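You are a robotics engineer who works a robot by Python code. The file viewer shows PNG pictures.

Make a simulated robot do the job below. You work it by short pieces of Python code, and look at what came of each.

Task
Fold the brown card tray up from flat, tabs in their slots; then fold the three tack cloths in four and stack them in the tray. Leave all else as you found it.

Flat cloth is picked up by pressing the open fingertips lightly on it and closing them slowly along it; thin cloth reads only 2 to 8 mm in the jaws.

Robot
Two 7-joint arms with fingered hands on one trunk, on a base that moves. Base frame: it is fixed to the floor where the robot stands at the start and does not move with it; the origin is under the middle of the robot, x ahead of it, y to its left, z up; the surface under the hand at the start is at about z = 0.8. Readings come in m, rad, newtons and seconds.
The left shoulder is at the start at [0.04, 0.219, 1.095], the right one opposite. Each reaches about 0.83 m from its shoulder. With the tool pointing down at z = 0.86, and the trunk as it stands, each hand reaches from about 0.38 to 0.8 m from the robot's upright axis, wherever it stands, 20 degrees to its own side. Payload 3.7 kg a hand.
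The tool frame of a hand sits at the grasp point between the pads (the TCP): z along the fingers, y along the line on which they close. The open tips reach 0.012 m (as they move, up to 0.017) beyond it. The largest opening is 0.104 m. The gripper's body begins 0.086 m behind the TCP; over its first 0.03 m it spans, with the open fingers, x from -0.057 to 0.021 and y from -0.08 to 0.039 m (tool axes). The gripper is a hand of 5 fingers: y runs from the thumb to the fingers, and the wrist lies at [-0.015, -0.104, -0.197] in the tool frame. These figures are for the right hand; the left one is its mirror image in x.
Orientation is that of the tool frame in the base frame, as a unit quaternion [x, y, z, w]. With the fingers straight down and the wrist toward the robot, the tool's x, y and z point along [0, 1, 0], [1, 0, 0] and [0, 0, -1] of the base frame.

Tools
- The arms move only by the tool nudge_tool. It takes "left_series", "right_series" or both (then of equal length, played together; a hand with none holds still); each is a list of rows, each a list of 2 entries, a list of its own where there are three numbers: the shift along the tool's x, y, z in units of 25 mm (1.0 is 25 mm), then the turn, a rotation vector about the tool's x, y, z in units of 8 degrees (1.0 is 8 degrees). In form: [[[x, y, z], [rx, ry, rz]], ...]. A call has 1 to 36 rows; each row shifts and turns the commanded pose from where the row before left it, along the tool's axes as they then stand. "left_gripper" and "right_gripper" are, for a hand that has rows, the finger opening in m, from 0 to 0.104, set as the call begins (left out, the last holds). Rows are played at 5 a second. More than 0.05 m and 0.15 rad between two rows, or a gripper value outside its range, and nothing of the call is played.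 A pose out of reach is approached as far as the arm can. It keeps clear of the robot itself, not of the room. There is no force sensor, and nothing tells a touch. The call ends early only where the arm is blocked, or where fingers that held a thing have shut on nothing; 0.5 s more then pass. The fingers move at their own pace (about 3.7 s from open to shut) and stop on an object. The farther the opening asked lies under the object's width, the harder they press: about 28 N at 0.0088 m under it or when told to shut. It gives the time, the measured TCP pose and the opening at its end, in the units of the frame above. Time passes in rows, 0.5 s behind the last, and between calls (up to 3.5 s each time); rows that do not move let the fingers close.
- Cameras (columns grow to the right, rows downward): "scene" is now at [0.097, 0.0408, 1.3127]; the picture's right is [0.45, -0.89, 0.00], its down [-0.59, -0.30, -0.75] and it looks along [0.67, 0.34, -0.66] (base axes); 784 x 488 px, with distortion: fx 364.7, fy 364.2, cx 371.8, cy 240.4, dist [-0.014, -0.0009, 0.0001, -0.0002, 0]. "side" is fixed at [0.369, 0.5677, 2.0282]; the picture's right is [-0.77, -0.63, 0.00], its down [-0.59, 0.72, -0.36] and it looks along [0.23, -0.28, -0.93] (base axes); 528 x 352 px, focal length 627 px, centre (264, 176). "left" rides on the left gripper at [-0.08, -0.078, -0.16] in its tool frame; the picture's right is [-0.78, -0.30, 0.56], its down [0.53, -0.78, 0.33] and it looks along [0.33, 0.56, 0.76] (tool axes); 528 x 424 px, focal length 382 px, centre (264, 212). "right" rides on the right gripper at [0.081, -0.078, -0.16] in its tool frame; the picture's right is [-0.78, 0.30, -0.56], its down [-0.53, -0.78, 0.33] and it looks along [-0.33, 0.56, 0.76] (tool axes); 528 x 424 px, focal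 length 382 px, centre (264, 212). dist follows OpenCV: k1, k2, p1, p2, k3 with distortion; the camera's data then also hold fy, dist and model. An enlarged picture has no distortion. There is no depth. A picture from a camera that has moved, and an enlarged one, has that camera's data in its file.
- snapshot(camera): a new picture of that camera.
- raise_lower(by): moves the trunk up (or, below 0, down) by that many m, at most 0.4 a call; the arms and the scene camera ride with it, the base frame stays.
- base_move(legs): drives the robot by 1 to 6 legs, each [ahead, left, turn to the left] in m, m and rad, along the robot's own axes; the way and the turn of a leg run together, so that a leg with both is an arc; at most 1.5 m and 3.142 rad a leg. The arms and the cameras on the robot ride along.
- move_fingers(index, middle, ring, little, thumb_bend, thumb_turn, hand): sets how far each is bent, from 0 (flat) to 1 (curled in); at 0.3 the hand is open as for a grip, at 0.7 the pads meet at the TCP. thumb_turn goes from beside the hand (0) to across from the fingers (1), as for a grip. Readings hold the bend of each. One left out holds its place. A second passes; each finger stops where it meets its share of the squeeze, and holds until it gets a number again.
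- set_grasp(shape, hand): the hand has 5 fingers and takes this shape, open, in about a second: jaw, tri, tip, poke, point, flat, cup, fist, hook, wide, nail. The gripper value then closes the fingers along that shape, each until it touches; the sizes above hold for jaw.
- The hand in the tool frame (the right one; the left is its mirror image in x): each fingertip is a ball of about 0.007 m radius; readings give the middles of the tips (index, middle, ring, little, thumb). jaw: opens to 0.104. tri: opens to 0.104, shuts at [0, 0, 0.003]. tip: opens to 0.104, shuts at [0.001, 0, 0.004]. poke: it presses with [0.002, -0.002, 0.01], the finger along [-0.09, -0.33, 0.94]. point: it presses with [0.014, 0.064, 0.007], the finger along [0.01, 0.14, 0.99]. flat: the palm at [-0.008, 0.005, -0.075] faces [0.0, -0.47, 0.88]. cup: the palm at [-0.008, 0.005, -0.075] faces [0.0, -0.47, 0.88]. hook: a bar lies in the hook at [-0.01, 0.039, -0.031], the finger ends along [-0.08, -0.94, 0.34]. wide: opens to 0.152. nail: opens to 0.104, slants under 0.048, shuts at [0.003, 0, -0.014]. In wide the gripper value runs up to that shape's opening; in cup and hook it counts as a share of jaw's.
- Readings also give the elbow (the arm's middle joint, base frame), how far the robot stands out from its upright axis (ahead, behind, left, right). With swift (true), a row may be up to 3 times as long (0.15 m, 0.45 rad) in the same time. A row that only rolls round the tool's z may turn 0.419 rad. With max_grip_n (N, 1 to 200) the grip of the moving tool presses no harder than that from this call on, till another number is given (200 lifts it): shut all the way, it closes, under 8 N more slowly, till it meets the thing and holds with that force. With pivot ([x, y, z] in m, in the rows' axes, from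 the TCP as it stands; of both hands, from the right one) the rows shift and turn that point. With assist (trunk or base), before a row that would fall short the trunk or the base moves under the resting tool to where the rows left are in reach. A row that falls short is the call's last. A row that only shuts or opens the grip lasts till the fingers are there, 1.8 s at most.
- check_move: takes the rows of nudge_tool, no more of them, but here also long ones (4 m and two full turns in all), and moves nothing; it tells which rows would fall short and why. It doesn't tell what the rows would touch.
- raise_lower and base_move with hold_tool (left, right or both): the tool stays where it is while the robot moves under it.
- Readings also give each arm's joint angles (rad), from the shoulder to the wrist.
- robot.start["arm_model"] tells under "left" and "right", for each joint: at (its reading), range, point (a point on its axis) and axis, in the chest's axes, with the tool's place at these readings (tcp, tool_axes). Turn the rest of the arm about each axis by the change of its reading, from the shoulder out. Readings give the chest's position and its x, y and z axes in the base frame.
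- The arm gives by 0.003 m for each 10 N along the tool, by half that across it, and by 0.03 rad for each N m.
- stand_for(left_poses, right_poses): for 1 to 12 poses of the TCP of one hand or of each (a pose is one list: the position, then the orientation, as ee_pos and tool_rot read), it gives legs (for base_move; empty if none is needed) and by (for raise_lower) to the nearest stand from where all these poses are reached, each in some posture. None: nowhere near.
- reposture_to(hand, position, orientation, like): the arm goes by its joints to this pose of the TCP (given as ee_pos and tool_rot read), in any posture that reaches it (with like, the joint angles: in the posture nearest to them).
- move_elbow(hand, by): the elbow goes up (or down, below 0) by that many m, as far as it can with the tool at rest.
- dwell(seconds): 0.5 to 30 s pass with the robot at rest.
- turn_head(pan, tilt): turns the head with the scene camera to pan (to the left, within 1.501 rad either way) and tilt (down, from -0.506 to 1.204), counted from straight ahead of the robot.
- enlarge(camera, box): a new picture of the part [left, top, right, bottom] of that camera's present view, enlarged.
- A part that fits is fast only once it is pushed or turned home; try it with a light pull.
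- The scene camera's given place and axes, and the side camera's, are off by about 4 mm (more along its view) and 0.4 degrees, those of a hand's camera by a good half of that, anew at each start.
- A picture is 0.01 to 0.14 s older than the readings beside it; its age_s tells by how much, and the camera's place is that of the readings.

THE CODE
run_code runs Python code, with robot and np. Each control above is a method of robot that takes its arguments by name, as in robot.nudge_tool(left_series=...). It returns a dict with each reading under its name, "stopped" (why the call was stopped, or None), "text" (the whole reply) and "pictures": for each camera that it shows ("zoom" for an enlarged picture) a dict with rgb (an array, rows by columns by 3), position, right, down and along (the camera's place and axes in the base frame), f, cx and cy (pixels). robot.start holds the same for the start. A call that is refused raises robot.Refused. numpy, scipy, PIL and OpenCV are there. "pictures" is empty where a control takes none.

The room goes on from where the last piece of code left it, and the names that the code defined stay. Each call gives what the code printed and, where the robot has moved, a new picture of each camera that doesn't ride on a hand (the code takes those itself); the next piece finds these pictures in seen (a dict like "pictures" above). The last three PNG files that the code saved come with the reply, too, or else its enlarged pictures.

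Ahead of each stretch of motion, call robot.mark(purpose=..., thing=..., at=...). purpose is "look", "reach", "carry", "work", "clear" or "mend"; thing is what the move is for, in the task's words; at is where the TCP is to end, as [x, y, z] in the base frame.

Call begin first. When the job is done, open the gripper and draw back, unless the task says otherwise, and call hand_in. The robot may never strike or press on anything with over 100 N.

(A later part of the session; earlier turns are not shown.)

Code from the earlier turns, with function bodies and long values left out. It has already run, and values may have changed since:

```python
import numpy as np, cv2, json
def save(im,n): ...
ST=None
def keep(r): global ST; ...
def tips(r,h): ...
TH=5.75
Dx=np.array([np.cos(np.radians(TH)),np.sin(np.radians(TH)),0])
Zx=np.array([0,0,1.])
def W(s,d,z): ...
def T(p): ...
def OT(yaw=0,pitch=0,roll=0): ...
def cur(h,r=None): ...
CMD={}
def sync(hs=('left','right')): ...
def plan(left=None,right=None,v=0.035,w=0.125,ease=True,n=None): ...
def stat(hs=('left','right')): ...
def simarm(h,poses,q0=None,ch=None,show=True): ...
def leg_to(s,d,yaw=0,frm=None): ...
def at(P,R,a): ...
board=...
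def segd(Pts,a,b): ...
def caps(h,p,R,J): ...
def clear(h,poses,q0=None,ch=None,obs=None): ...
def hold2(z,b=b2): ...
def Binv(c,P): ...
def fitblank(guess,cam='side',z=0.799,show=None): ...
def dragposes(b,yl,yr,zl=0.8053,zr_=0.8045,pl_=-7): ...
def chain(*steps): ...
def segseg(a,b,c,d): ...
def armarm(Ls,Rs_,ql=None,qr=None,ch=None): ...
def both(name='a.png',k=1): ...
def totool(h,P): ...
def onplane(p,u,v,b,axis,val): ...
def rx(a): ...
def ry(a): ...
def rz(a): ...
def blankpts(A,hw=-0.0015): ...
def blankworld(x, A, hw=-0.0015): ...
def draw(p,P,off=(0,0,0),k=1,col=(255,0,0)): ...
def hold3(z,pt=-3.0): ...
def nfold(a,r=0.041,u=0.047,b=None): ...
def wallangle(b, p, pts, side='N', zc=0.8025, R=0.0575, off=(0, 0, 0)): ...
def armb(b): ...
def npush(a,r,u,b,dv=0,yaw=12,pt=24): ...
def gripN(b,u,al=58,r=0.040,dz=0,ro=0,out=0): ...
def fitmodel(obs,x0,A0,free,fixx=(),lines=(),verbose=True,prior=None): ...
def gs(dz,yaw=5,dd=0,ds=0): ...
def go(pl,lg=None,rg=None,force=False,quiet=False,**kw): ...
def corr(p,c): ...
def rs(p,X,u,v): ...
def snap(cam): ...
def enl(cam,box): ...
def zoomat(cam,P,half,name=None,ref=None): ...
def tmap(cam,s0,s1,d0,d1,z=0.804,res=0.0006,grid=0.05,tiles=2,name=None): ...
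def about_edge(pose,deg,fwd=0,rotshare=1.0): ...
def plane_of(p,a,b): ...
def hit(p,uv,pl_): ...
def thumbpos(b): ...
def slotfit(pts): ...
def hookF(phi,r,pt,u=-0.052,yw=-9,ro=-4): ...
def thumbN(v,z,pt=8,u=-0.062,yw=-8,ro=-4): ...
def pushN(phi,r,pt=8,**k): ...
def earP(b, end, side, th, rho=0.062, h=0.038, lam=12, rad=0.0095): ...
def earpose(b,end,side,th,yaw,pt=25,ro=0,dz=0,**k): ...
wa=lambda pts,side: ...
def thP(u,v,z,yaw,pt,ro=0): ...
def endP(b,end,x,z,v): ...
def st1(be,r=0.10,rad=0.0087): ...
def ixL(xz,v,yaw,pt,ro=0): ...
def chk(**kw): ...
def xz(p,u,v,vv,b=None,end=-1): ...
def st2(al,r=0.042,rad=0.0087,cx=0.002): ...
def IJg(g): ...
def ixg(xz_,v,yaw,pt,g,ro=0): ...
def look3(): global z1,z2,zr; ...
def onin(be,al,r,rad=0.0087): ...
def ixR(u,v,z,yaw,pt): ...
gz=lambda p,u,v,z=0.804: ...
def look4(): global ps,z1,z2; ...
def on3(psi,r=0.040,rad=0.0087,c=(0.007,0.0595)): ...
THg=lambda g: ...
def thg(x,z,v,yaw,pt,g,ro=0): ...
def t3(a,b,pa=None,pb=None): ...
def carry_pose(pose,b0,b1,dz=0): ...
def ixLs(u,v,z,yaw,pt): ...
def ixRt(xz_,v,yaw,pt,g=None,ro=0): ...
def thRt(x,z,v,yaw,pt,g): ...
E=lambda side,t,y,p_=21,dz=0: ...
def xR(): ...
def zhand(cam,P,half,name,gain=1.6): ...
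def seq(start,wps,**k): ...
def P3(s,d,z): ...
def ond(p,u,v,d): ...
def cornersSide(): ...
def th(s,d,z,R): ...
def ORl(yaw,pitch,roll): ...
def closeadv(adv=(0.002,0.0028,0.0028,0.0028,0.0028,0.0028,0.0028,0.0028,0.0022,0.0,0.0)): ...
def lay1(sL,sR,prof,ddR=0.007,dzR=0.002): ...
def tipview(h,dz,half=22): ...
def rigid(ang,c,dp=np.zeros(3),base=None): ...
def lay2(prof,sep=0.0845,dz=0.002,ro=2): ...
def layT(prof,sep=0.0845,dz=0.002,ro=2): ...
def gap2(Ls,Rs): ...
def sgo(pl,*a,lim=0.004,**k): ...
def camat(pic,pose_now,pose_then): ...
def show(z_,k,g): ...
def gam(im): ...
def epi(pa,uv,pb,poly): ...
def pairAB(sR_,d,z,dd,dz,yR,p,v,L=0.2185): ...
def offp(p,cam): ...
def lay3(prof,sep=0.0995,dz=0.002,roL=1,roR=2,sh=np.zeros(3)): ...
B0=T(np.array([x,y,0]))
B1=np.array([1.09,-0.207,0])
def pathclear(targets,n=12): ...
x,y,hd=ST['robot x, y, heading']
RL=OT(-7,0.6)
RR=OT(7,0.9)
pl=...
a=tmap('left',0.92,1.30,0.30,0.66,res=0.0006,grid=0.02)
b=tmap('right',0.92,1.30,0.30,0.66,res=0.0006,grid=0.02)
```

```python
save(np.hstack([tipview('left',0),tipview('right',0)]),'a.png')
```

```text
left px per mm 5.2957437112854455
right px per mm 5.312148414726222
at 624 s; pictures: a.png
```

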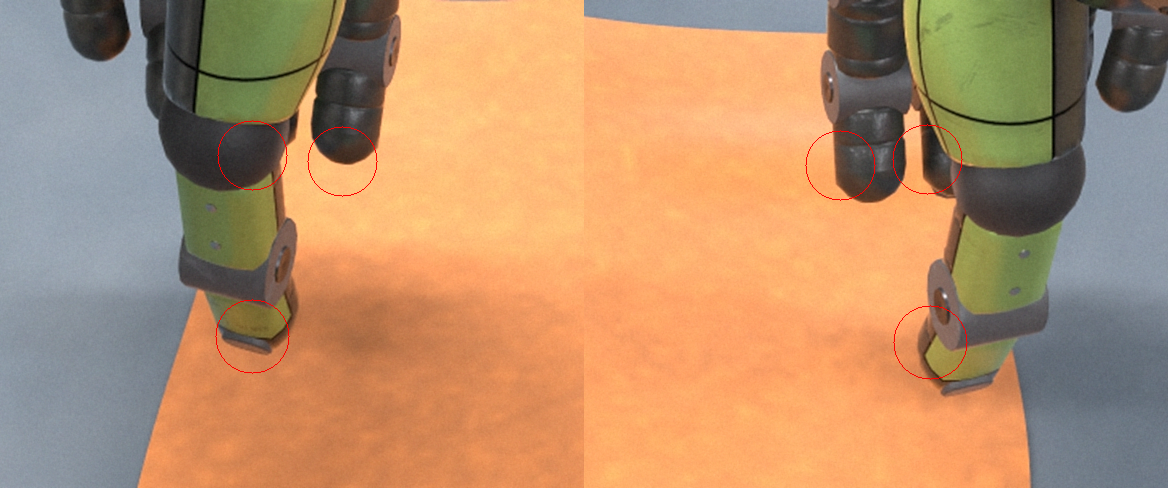

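```python
pl=plan(left=[(W(0.993,0.474,0.825),RL,.015),(W(0.993,0.474,0.8085),RL,.007)],right=[(W(1.2155,0.4775,0.827),RR,.015),(W(1.2155,0.4775,0.8103),RR,.007)])
r=sgo(pl)
P=both('c.png')
```

```text
hand gap 0.030 (start 0.031)
t 625.7 chest z 1.1524
left T [0.9924 0.4753 0.8107] err mm [-0.6  1.3  2.2] rot err [0.2 0.1 0.1] gap 0.0385 bend [0.56, 0.56, 0.56, 0.56, 0.55, 1.0] elb [0.814 0.143 1.121] 
    q [1.496, 0.23, -2.012, 0.922, 1.253, -0.654, 0.892]
right T [1.2143 0.4787 0.8136] err mm [-1.2  1.2  3.3] rot err [-0.1  0.1 -0.1] gap 0.0383 bend [0.56, 0.55, 0.56, 0.56, 0.55, 1.0] elb [1.386 0.136 1.11 ] 
    q [1.449, 0.311, -1.883, 0.939, 1.194, -0.684, 0.801]
at 626 s; pictures: scene, side, c.png
```

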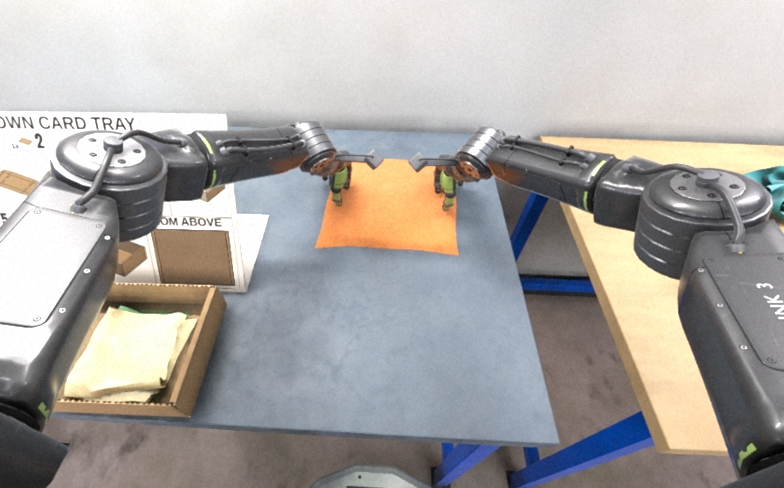

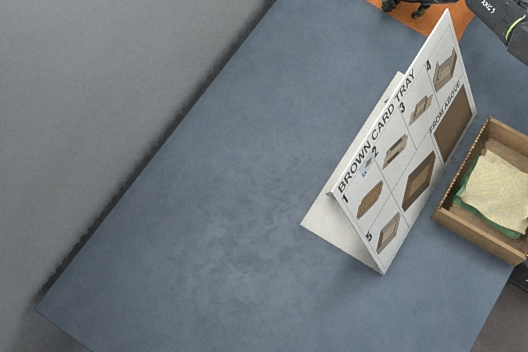

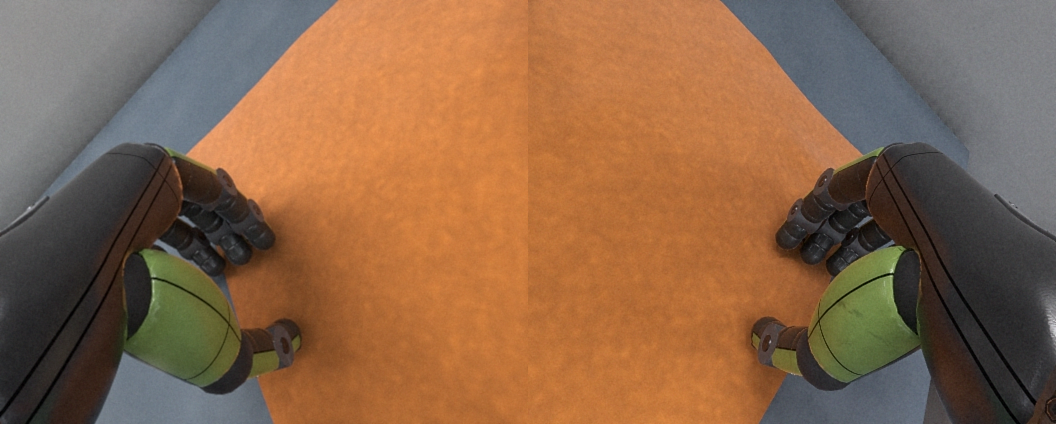

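```python
pl=closeadv((0.002,)+(0.0028,)*6+(0.0015,0,0))
pl['left']=[(p-Zx*0.001,R) for p,R in pl['left']]
robot.mark(purpose='work',thing='orange tack cloth',at=[float(x) for x in pl['right'][-1][0]])
r=go(pl,lg=0,rg=0)
tmap('scene',0.9,1.32,0.28,0.68,res=0.0006,name='b.png')
a=zhand('left',cur('left')[0],45,None);b=zhand('right',cur('right')[0],45,None)
save(np.hstack([show(a,1,1.3),show(b,1,1.3)]),'a.png')
P=both('c.png')
```

```text
t 628.2 chest z 1.1523
left T [0.9927 0.4956 0.8112] err mm [-0.3  1.3  3.7] rot err [0.1 0.  0.1] gap 0.0 bend [0.7, 0.71, 0.72, 0.72, 0.7, 1.0] elb [0.837 0.145 1.107] 
    q [1.449, 0.161, -1.953, 0.728, 1.358, -0.649, 0.703]
right T [1.2139 0.4992 0.8148] err mm [-1.6  1.4  4.5] rot err [-0.1 -0.1 -0.2] gap 0.0 bend [0.7, 0.71, 0.72, 0.72, 0.7, 1.0] elb [1.362 0.139 1.1  ] 
    q [1.417, 0.234, -1.833, 0.752, 1.29, -0.672, 0.635]
at 629 s; pictures: scene, side, b.png, a.png, c.png
```

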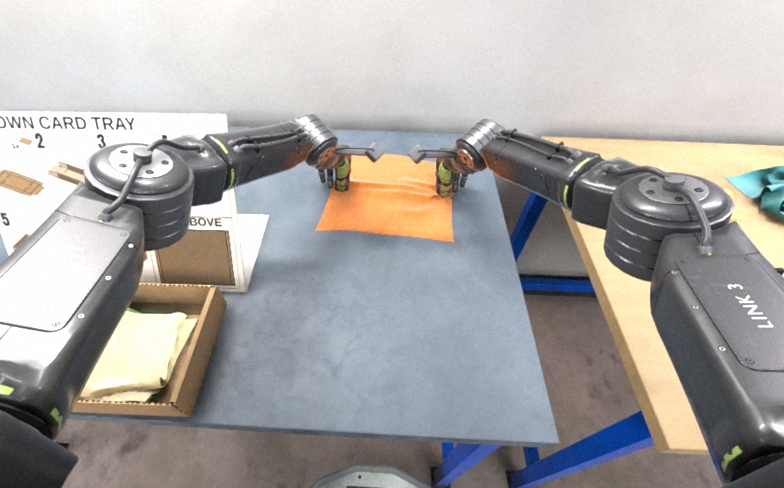

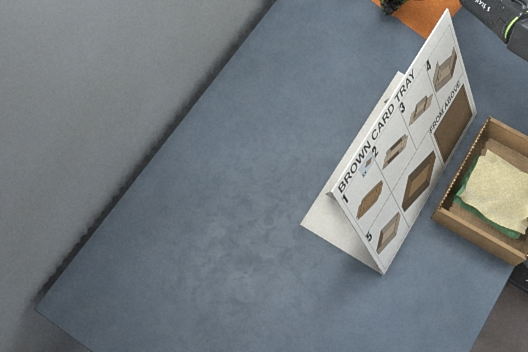

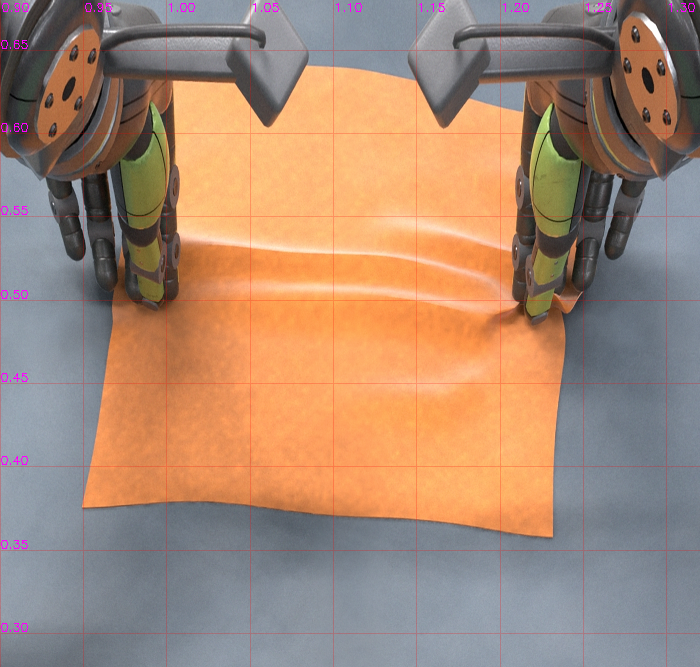

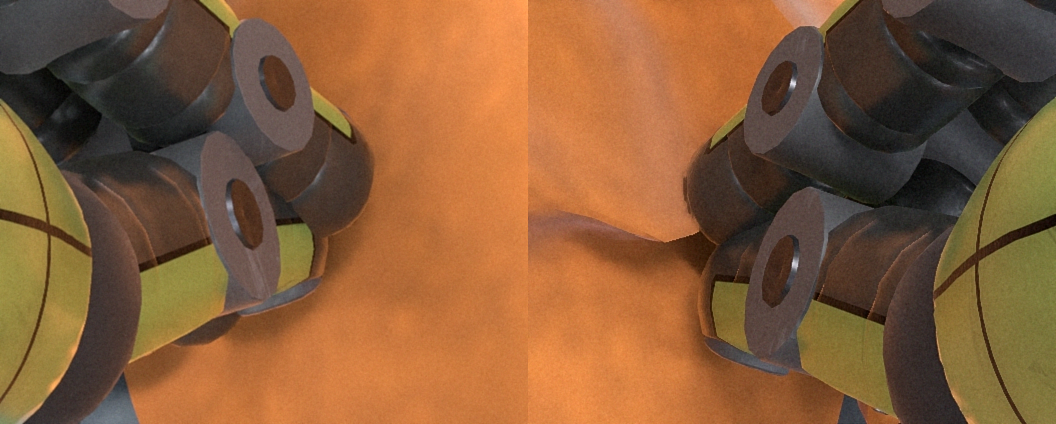

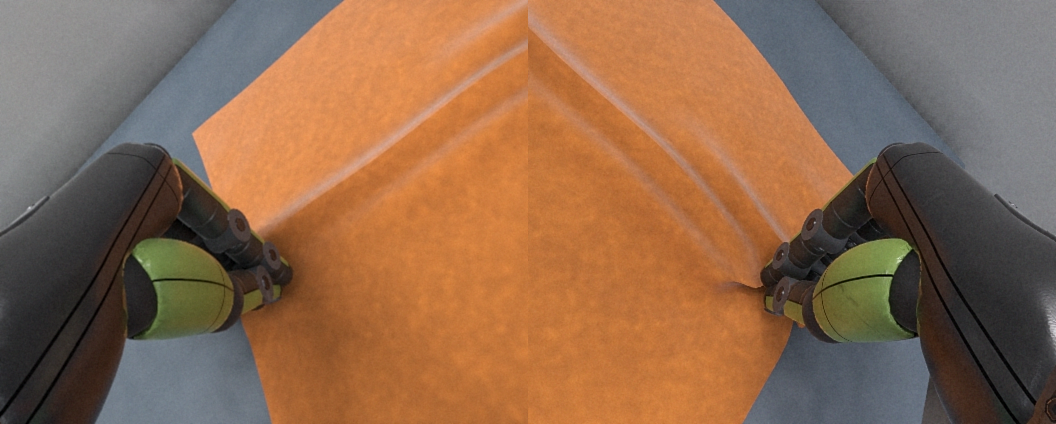

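```python
RL=OT(-7,-0.1)
p0=CMD['left'][0]
pl={'left':[(p0+Zx*0.012,CMD['left'][1]),(p0+Zx*0.021,RL)]}
a=p0+Zx*0.025;b=W(0.996,0.509,0.831)
pl['left']+=[(a+(b-a)*k/5,RL) for k in range(6)]
robot.mark(purpose='mend',thing='orange tack cloth',at=[float(x) for x in W(0.996,0.509,0.81)])
r=sgo(pl,lg=0.042)
tmap('scene',0.9,1.32,0.28,0.68,res=0.0006,name='b.png')
tmap('side',0.9,1.12,0.33,0.62,res=0.0004,name='a.png',grid=0.02)
tmap('left',0.92,1.20,0.38,0.68,res=0.0005,grid=0.02,name='c.png')
print([T(x).round(4) for x in tips(ST,'left')])
```

```text
hand gap 0.030 (start 0.030)
t 630.6 chest z 1.1524
left T [0.9957 0.51   0.8305] err mm [-0.3  1.  -0.5] rot err [ 0.2 -0.1 -0. ] gap 0.0414 bend [0.54, 0.54, 0.54, 0.54, 0.54, 1.0] elb [0.855 0.146 1.107] 
    q [1.447, 0.105, -1.88, 0.592, 1.436, -0.702, 0.548]
[array([1.0052, 0.5371, 0.8264]), array([0.988 , 0.5388, 0.8261]), array([0.9721, 0.5419, 0.8304]), array([0.9559, 0.5469, 0.8423]), array([0.992 , 0.4816, 0.8277])]
at 631 s; pictures: scene, side, b.png, a.png, c.png
```

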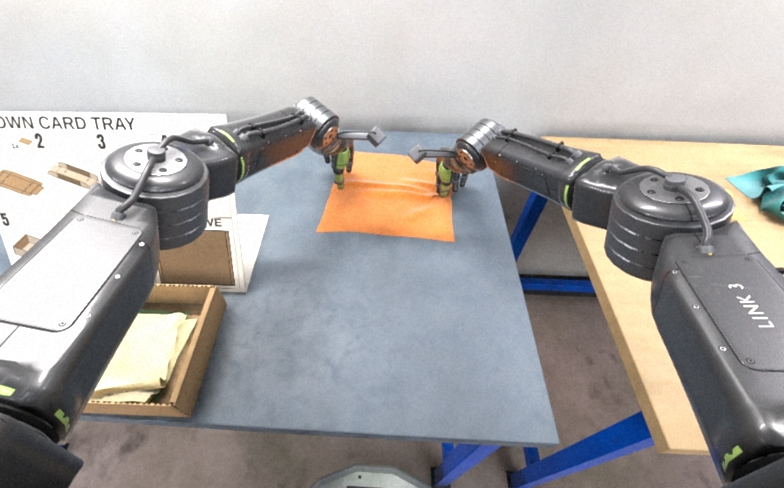

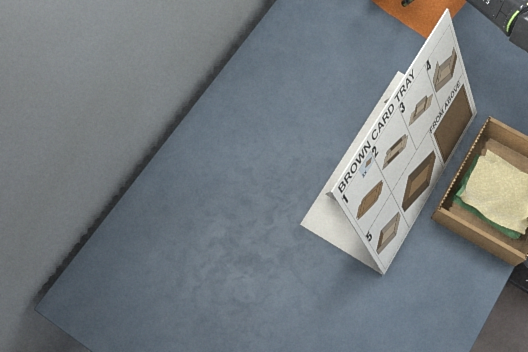

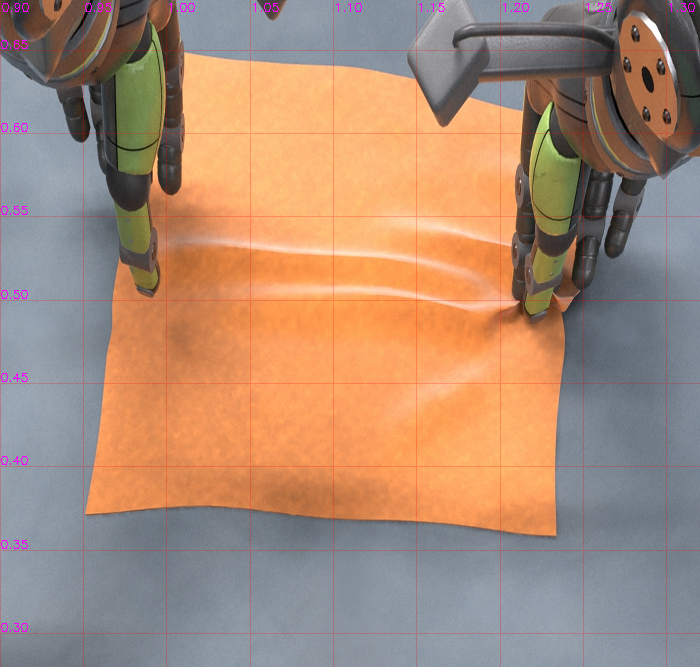

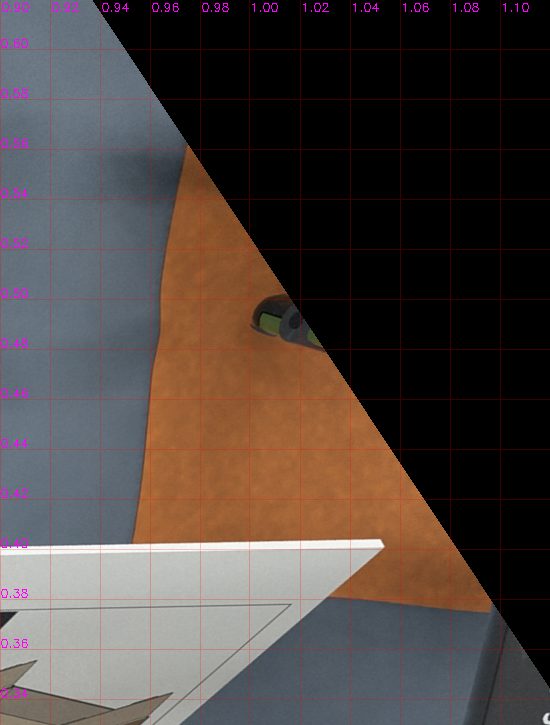

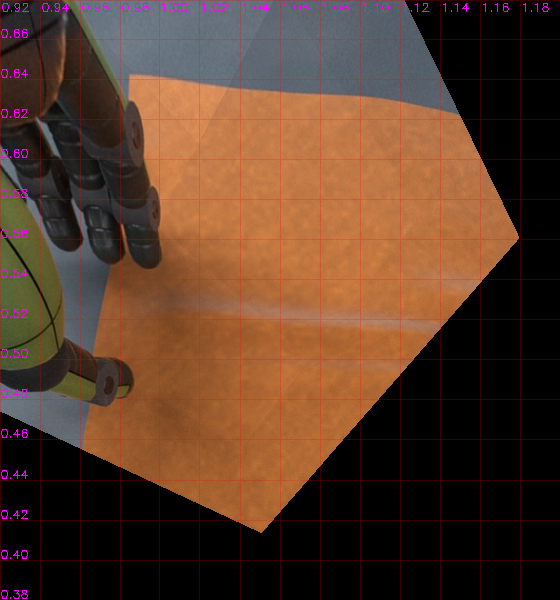

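```python
pl=plan(left=[(W(0.998,0.51,0.816),RL,.01),(W(0.998,0.51,0.8068),RL,.006)])
r=sgo(pl)
print([T(x).round(4) for x in tips(ST,'left')]);print(ST['left_fingertips'])
a=zhand('left',cur('left')[0],90,None);save(show(a,2,1.4),'a.png')
```

```text
hand gap 0.026 (start 0.031)
t 632.3 chest z 1.1525
left T [0.9974 0.5128 0.8106] err mm [-0.6  2.8  3.8] rot err [-0.  -0.3 -0. ] gap 0.0426 bend [0.54, 0.54, 0.54, 0.54, 0.52, 1.0] elb [0.872 0.143 1.09 ] 
    q [1.389, 0.054, -1.85, 0.476, 1.45, -0.67, 0.475]
[array([1.0067, 0.5388, 0.8068]), array([0.9897, 0.5415, 0.8063]), array([0.9738, 0.5447, 0.8105]), array([0.9575, 0.5496, 0.8224]), array([0.9937, 0.4844, 0.8077])]
[[-0.006, 0.027, 0.0039], [0.0112, 0.0276, 0.0044], [0.0273, 0.0288, 0.0002], [0.0441, 0.0317, -0.0117], [0.0002, -0.0286, 0.0028]]
at 632 s; pictures: scene, side, a.png
```

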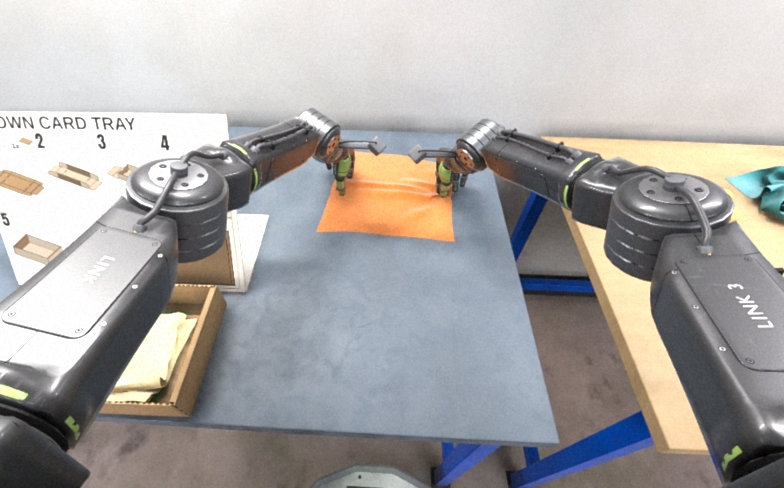

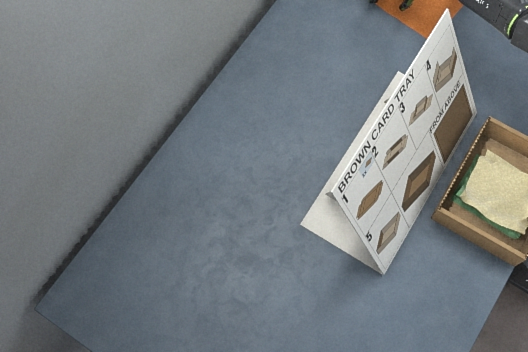

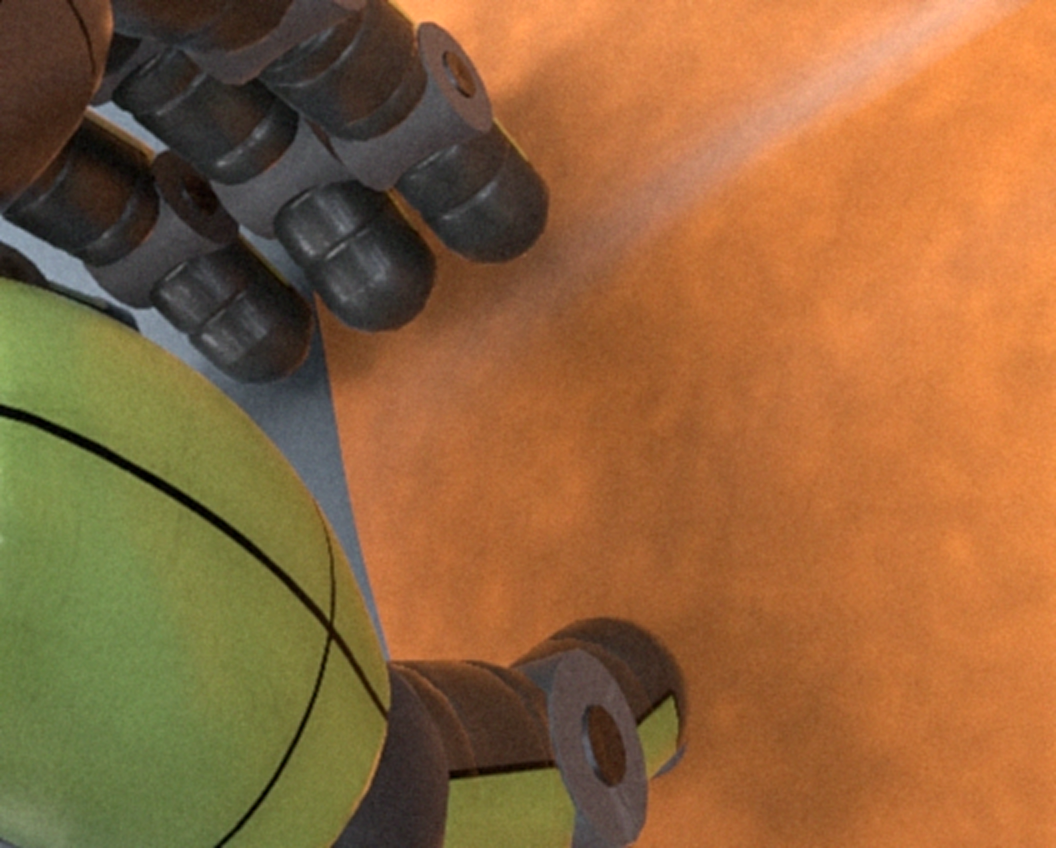

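```python
m0=tmap('scene',0.92,1.10,0.35,0.68,res=0.0004,grid=0.02);l0=tmap('left',0.92,1.10,0.35,0.68,res=0.0004,grid=0.02)
RL=OT(-7,-0.4)
robot.mark(purpose='mend',thing='orange tack cloth',at=[float(x) for x in CMD['left'][0]])
r=go({'left':[(CMD['left'][0],RL)]*2},lg=0.032)
m1=tmap('scene',0.92,1.10,0.35,0.68,res=0.0004,grid=0.02);l1=tmap('left',0.92,1.10,0.35,0.68,res=0.0004,grid=0.02)
save(np.hstack([m0,m1]),'a.png');save(np.hstack([l0,l1]),'b.png')
print([T(x).round(4) for x in tips(ST,'left')])
```

```text
STOPPED t: 633.9
left_ee_pos: [0.7096, -0.329, 0.8115]
left_tool_rot: [0.715, 0.699, 0.0, 0.001]
left_finger_gap: 0.0348
left_shape: jaw
left_bend: [0.53, 0.55, 0.58, 0.58, 0.57, 1.0]
left_fingertips: [[-0.0063, 0.0286, 0.0048], [0.0103, 0.0264, 0.0035], [0.0261, 0.0242, -0.0005], [0.0429, 0.0258, -0.0121], [0.0007, -0.0249, 0.0034]]
left_joint angles: [1.388, 0.044, -1.838, 0.454, 1.459, -0.675, 0.454]
left_elbow: [0.3268, -0.243, 1.0899]
right_ee_pos: [0.7175, -0.5452, 0.816]
right_tool_rot: [0.625, 0.78, 0.006, 0.007]
right_finger_gap: 0.0
right_shape: jaw
right_bend: [0.7, 0.71, 0.72, 0.72, 0.7, 1.0]
right_fingertips: [[0.0059, 0.0022, 0.004], [-0.0099, 0.0032, 0.0037], [-0.0284, -0.0001, 0.0], [-0.0428, 0.0026, -0.0123], [-0.0003, -0.007, 0.0047]]
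right_joint angles: [1.421, 0.236, -1.833, 0.756, 1.285, -0.674, 0.641]
right_elbow: [0.373, -0.7289, 1.1008]
left joints allow a turn about the tool's z of: [0.175, -0.349]
trunk travel left (down, up): [-0.39, 0.082]
robot x, y, heading: [-0.0024, -0.4884, 0.095]
stands out: [0.79, 0.35, 0.29, 0.34]
chest position: [0.0027, -0.4903, 1.1522]
chest axes: [[0.9951, 0.0987, -0.0034], [-0.0987, 0.9951, 0.0003], [0.0034, 0.0001, 1.0]]
head pan, tilt: [0.051, 0.88]
stopped in row 2 (left hand): the held thing left the tool; the commanded pose is now the measured one
t 633.9 chest z 1.1522
left T [0.9985 0.515  0.8115] err mm [0.5 5.  4.7] rot err [-0.1 -0.5 -0. ] gap 0.0348 bend [0.53, 0.55, 0.58, 0.58, 0.57, 1.0] elb [0.875 0.143 1.09 ] 
    q [1.388, 0.044, -1.838, 0.454, 1.459, -0.675, 0.454]
[array([1.0083, 0.5426, 0.8067]), array([0.9915, 0.5424, 0.808 ]), array([0.9756, 0.5422, 0.812 ]), array([0.9591, 0.5458, 0.8236]), array([0.9948, 0.4903, 0.8081])]
at 634 s; pictures: scene, side, a.png, b.png
```

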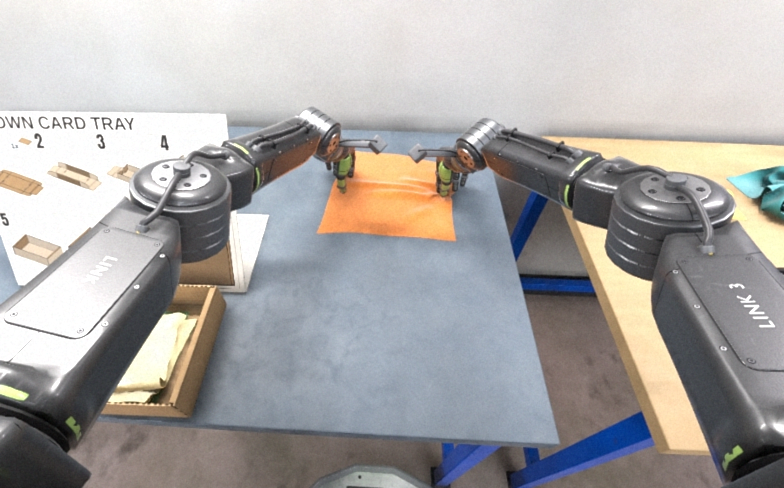

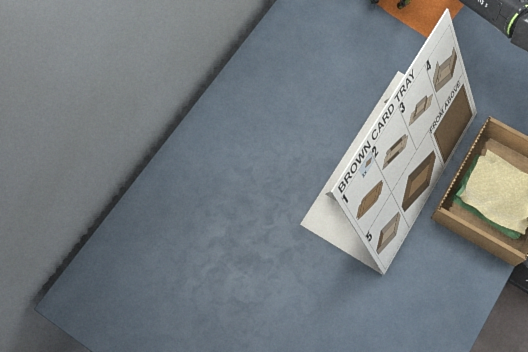

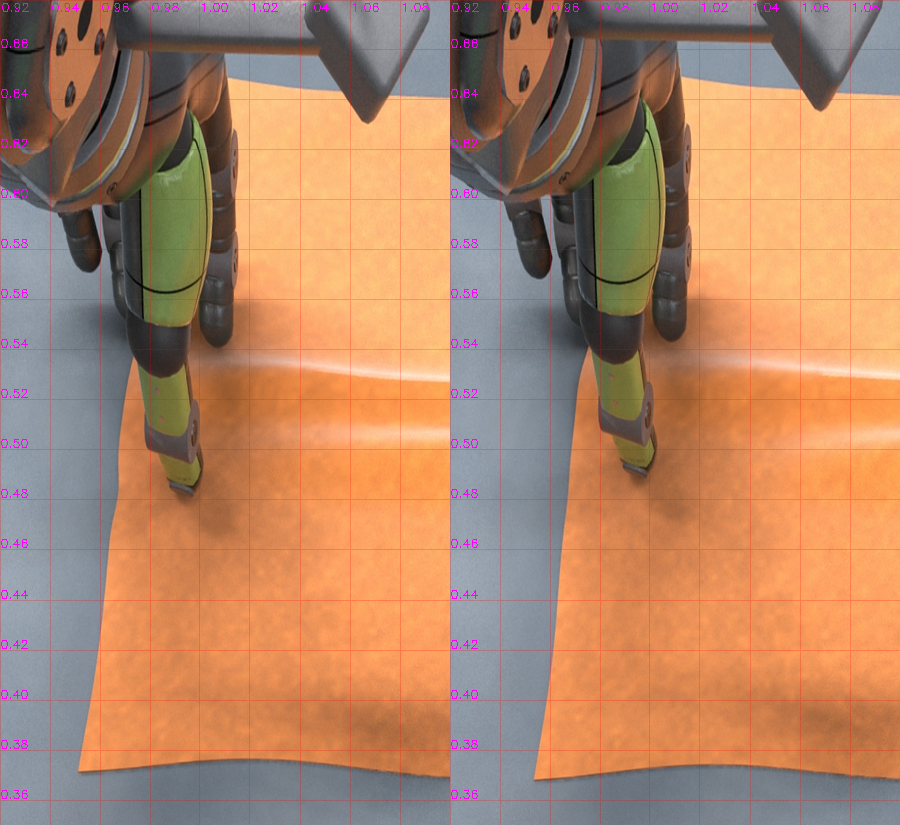

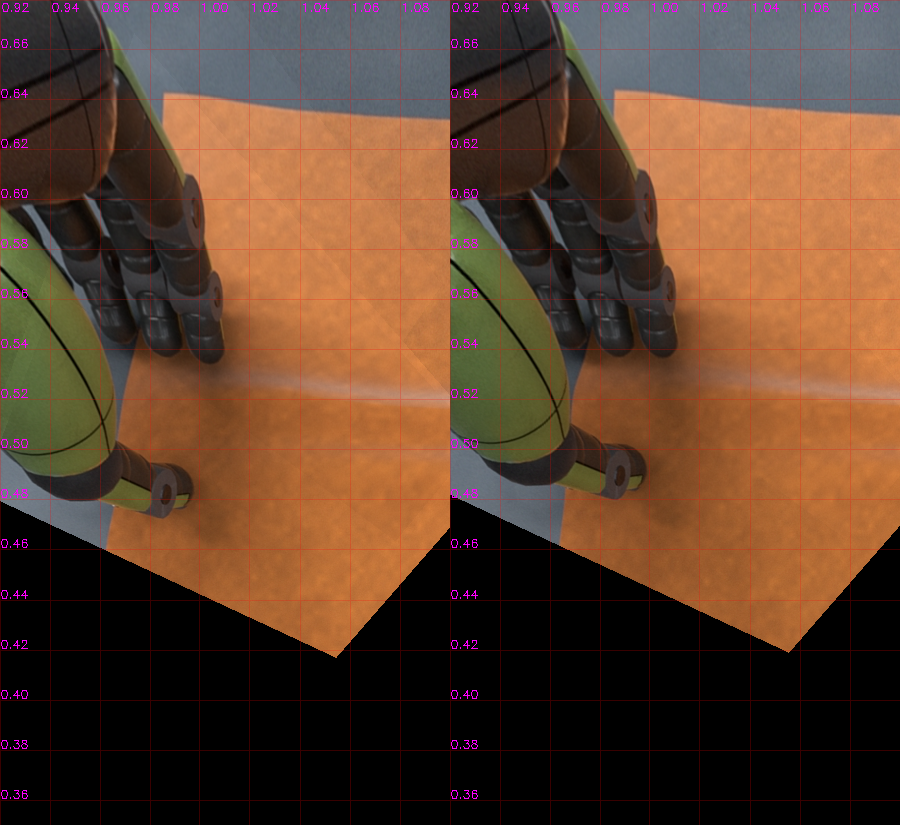

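```python
stat();sync(['left'])
RL=OT(-7,-0.1)
p0=CMD['left'][0];b=W(0.999,0.505,0.821)
rows=[(p0+Zx*0.008,RL),((p0+b)/2+Zx*0.004,RL),(b,RL),(b-Zx*0.004,RL),(b-Zx*0.008,RL),(b-Zx*0.012,RL),(b-Zx*0.0145,RL)]
robot.mark(purpose='mend',thing='orange tack cloth',at=[float(x) for x in rows[-1][0]])
adv=np.cumsum((0.002,0.0028,0.0028,0.0028,0.0028,0.002,0.001,0,0,0))
print(chk(left=rows+[(rows[-1][0]+Dx*x,RL) for x in adv]))
r=go({'left':rows},lg=0.040)
print([T(x).round(4) for x in tips(ST,'left')]);print(ST['left_fingertips'])
m0=tmap('scene',0.92,1.10,0.35,0.68,res=0.0004,grid=0.02);l0=tmap('left',0.92,1.10,0.35,0.68,res=0.0004,grid=0.02);save(np.hstack([m0,l0]),'a.png')
```

```text
t 633.9 chest z 1.1522
left T [0.9985 0.515  0.8115] err mm [0.5 5.  4.7] rot err [-0.1 -0.5 -0. ] gap 0.0348 bend [0.53, 0.55, 0.58, 0.58, 0.57, 1.0] elb [0.875 0.143 1.09 ] 
    q [1.388, 0.044, -1.838, 0.454, 1.459, -0.675, 0.454]
right T [1.2144 0.5012 0.816 ] err mm [-1.1  3.4  5.7] rot err [-0.2 -0.2 -0.2] gap 0.0 bend [0.7, 0.71, 0.72, 0.72, 0.7, 1.0] elb [1.363 0.14  1.101] 
    q [1.421, 0.236, -1.833, 0.756, 1.285, -0.674, 0.641]
every row is in reach
t 635.7 chest z 1.1523
left T [0.9986 0.5038 0.8109] err mm [-0.4 -1.2  4.4] rot err [-0.1 -0.2 -0.2] gap 0.0398 bend [0.55, 0.55, 0.54, 0.55, 0.54, 1.0] elb [0.854 0.144 1.097] 
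    q [1.412, 0.11, -1.873, 0.611, 1.382, -0.675, 0.592]
[array([1.0077, 0.529 , 0.8069]), array([0.992 , 0.5316, 0.8075]), array([0.9748, 0.5348, 0.8111]), array([0.9598, 0.538 , 0.8232]), array([0.9946, 0.4765, 0.8087])]
[[-0.0059, 0.0262, 0.004], [0.01, 0.0268, 0.0034], [0.0275, 0.0278, -0.0002], [0.0428, 0.0291, -0.0123], [0.0005, -0.0276, 0.0022]]
at 636 s; pictures: scene, side, a.png
```

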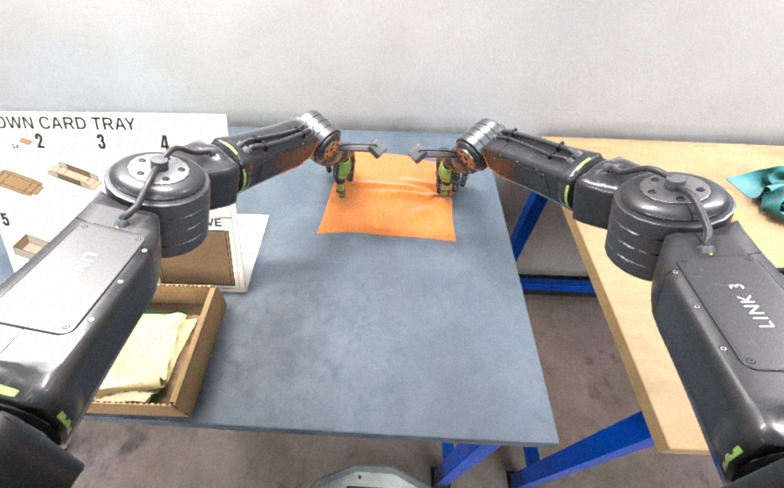

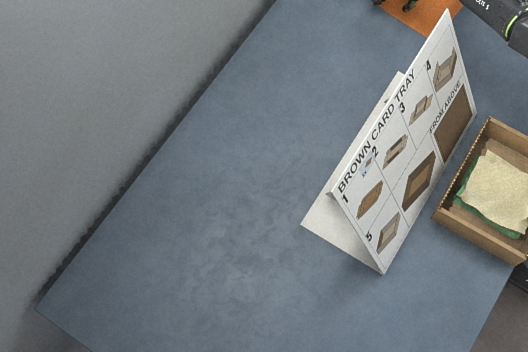

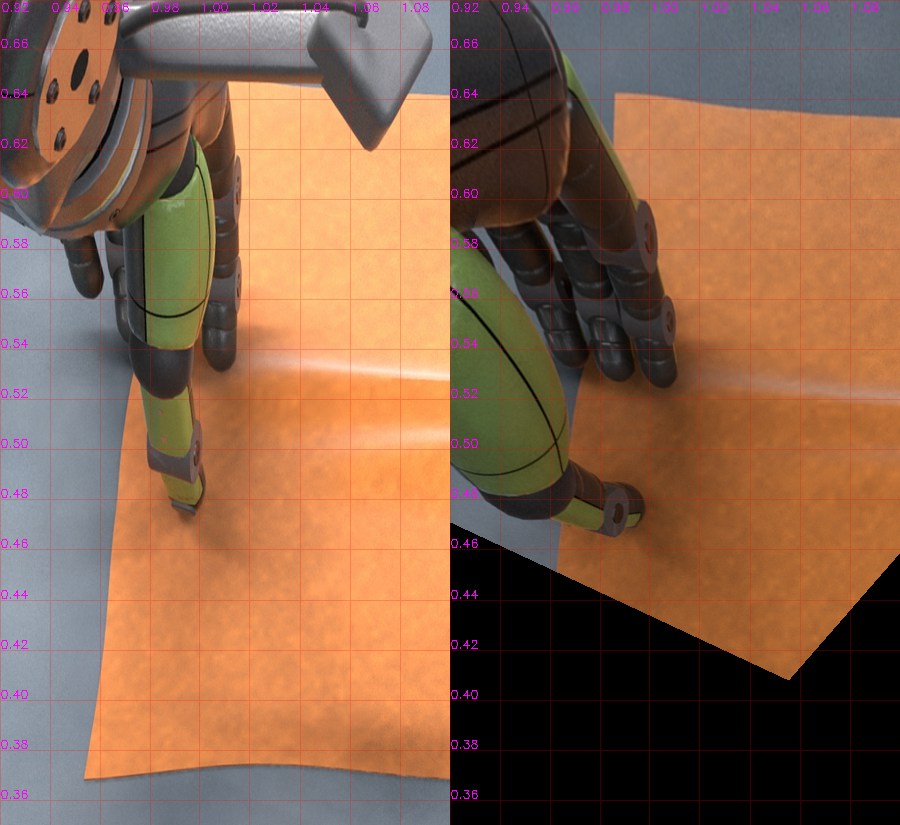

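```python
sync(['right'])
RL=OT(-7,0.25)
adv=np.cumsum((0.002,0.0028,0.0028,0.0028,0.0028,0.0024,0.0012,0,0,0))
p0=CMD['left'][0]
robot.mark(purpose='work',thing='orange tack cloth',at=[float(x) for x in p0+Dx*adv[-1]])
r=go({'left':[(p0+Dx*x,RL) for x in adv]},lg=0)
tmap('scene',0.9,1.32,0.28,0.68,res=0.0006,name='b.png')
a=zhand('left',cur('left')[0],45,None);b=zhand('right',cur('right')[0],45,None)
save(np.hstack([show(a,1,1.3),show(b,1,1.3)]),'a.png')
P=both('c.png')
```

```text
t 638.0 chest z 1.1524
left T [0.9994 0.521  0.8109] err mm [ 0.4 -0.8  4.4] rot err [-0.2  0.2 -0.2] gap 0.0 bend [0.7, 0.72, 0.72, 0.72, 0.7, 1.0] elb [0.912 0.138 1.079] 
    q [1.346, -0.075, -1.735, 0.19, 1.536, -0.682, 0.229]
at 638 s; pictures: scene, side, b.png, a.png, c.png
```

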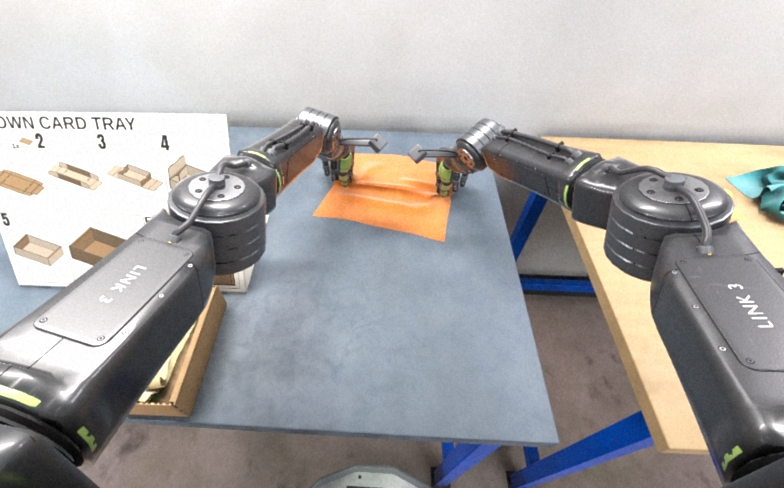

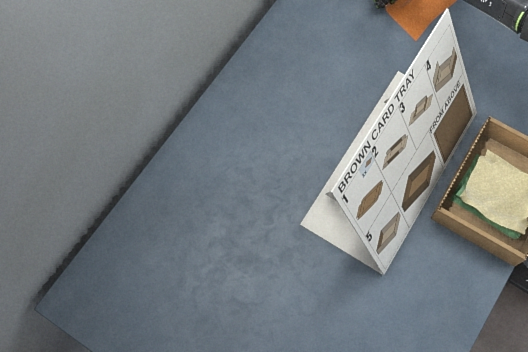

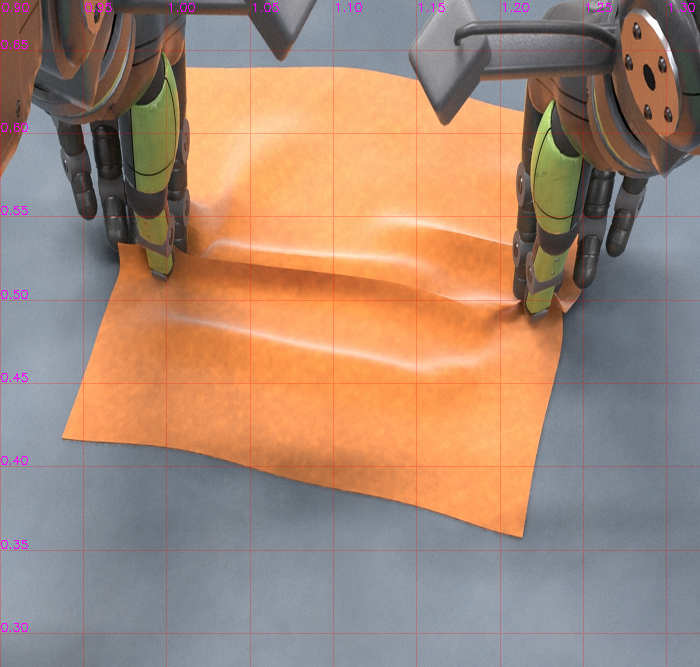

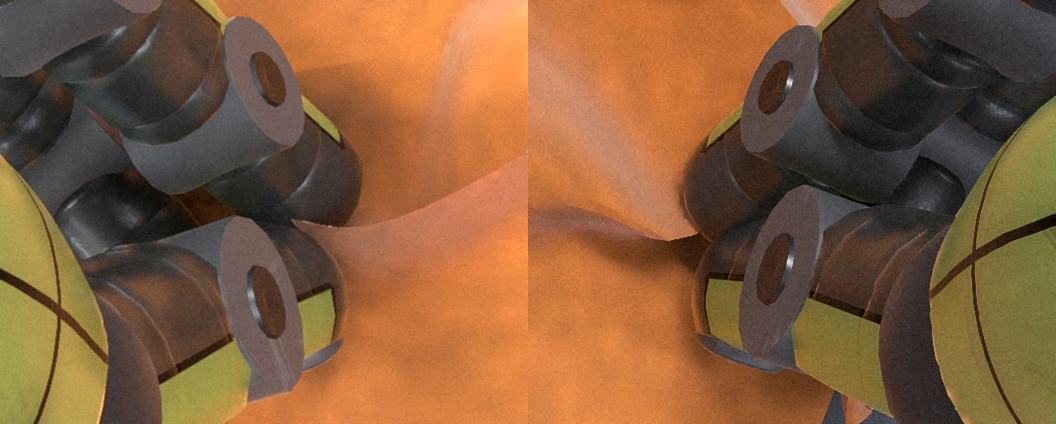

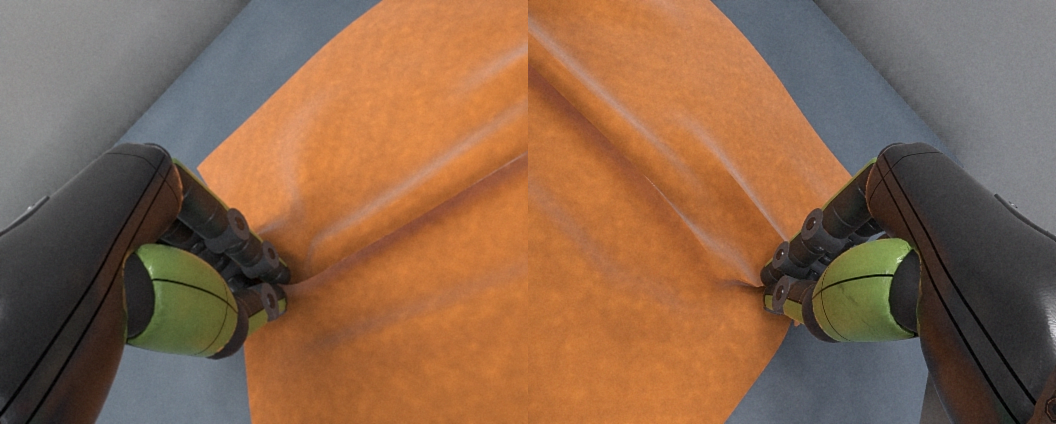

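```python
sL,sR=0.996,1.2165
L=dict(left=[(W(0.998,0.512,0.84),OT(-7,1),.012),(W(sL,0.485,0.91),OT(-7,5),.022),(W(sL,0.462,0.96),OT(-7,12),.022)],
       right=[(W(1.215,0.503,0.842),OT(7,1),.012),(W(sR,0.491,0.912),OT(7,5),.022),(W(sR,0.469,0.962),OT(7,12),.022)])
pl=plan(**L);_=clear('left',pl['left'])
robot.mark(purpose='work',thing='orange tack cloth',at=[float(x) for x in L['right'][-1][0]])
r=sgo(pl)
P=both('c.png')
zs=zoomat('scene',W(1.1,0.46,0.88),70,None);save(show(zs,1.5,1),'a.png')
z=enl('side',[380,0,480,66]);save(show(z,2,1.2),'b.png')
```

```text
left board clearance {'upper': 0.153, 'fore': 0.053, 'wrist': 0.084, 'palm': 0.09, 'fing': 0.14, 'cam': 0.141} lowest elbow 1.08 max err 0.0004 limit margin 0.10
hand gap 0.026 (start 0.027)
t 640.6 chest z 1.1518
left T [0.9951 0.46   0.9594] err mm [-0.9 -2.  -0.6] rot err [0.  0.1 0.3] gap 0.0 bend [0.7, 0.72, 0.72, 0.72, 0.7, 1.0] elb [0.754 0.123 1.205] 
    q [1.777, 0.429, -1.969, 1.393, 0.993, -0.806, 1.215]
right T [1.2159 0.4696 0.9607] err mm [-0.6  0.6 -1.3] rot err [-0.2 -0.1 -0.2] gap 0.0 bend [0.7, 0.71, 0.72, 0.72, 0.7, 1.0] elb [1.446 0.116 1.184] 
    q [1.698, 0.511, -1.841, 1.37, 0.981, -0.82, 1.065]
at 642 s; pictures: scene, side, c.png, a.png, b.png
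```

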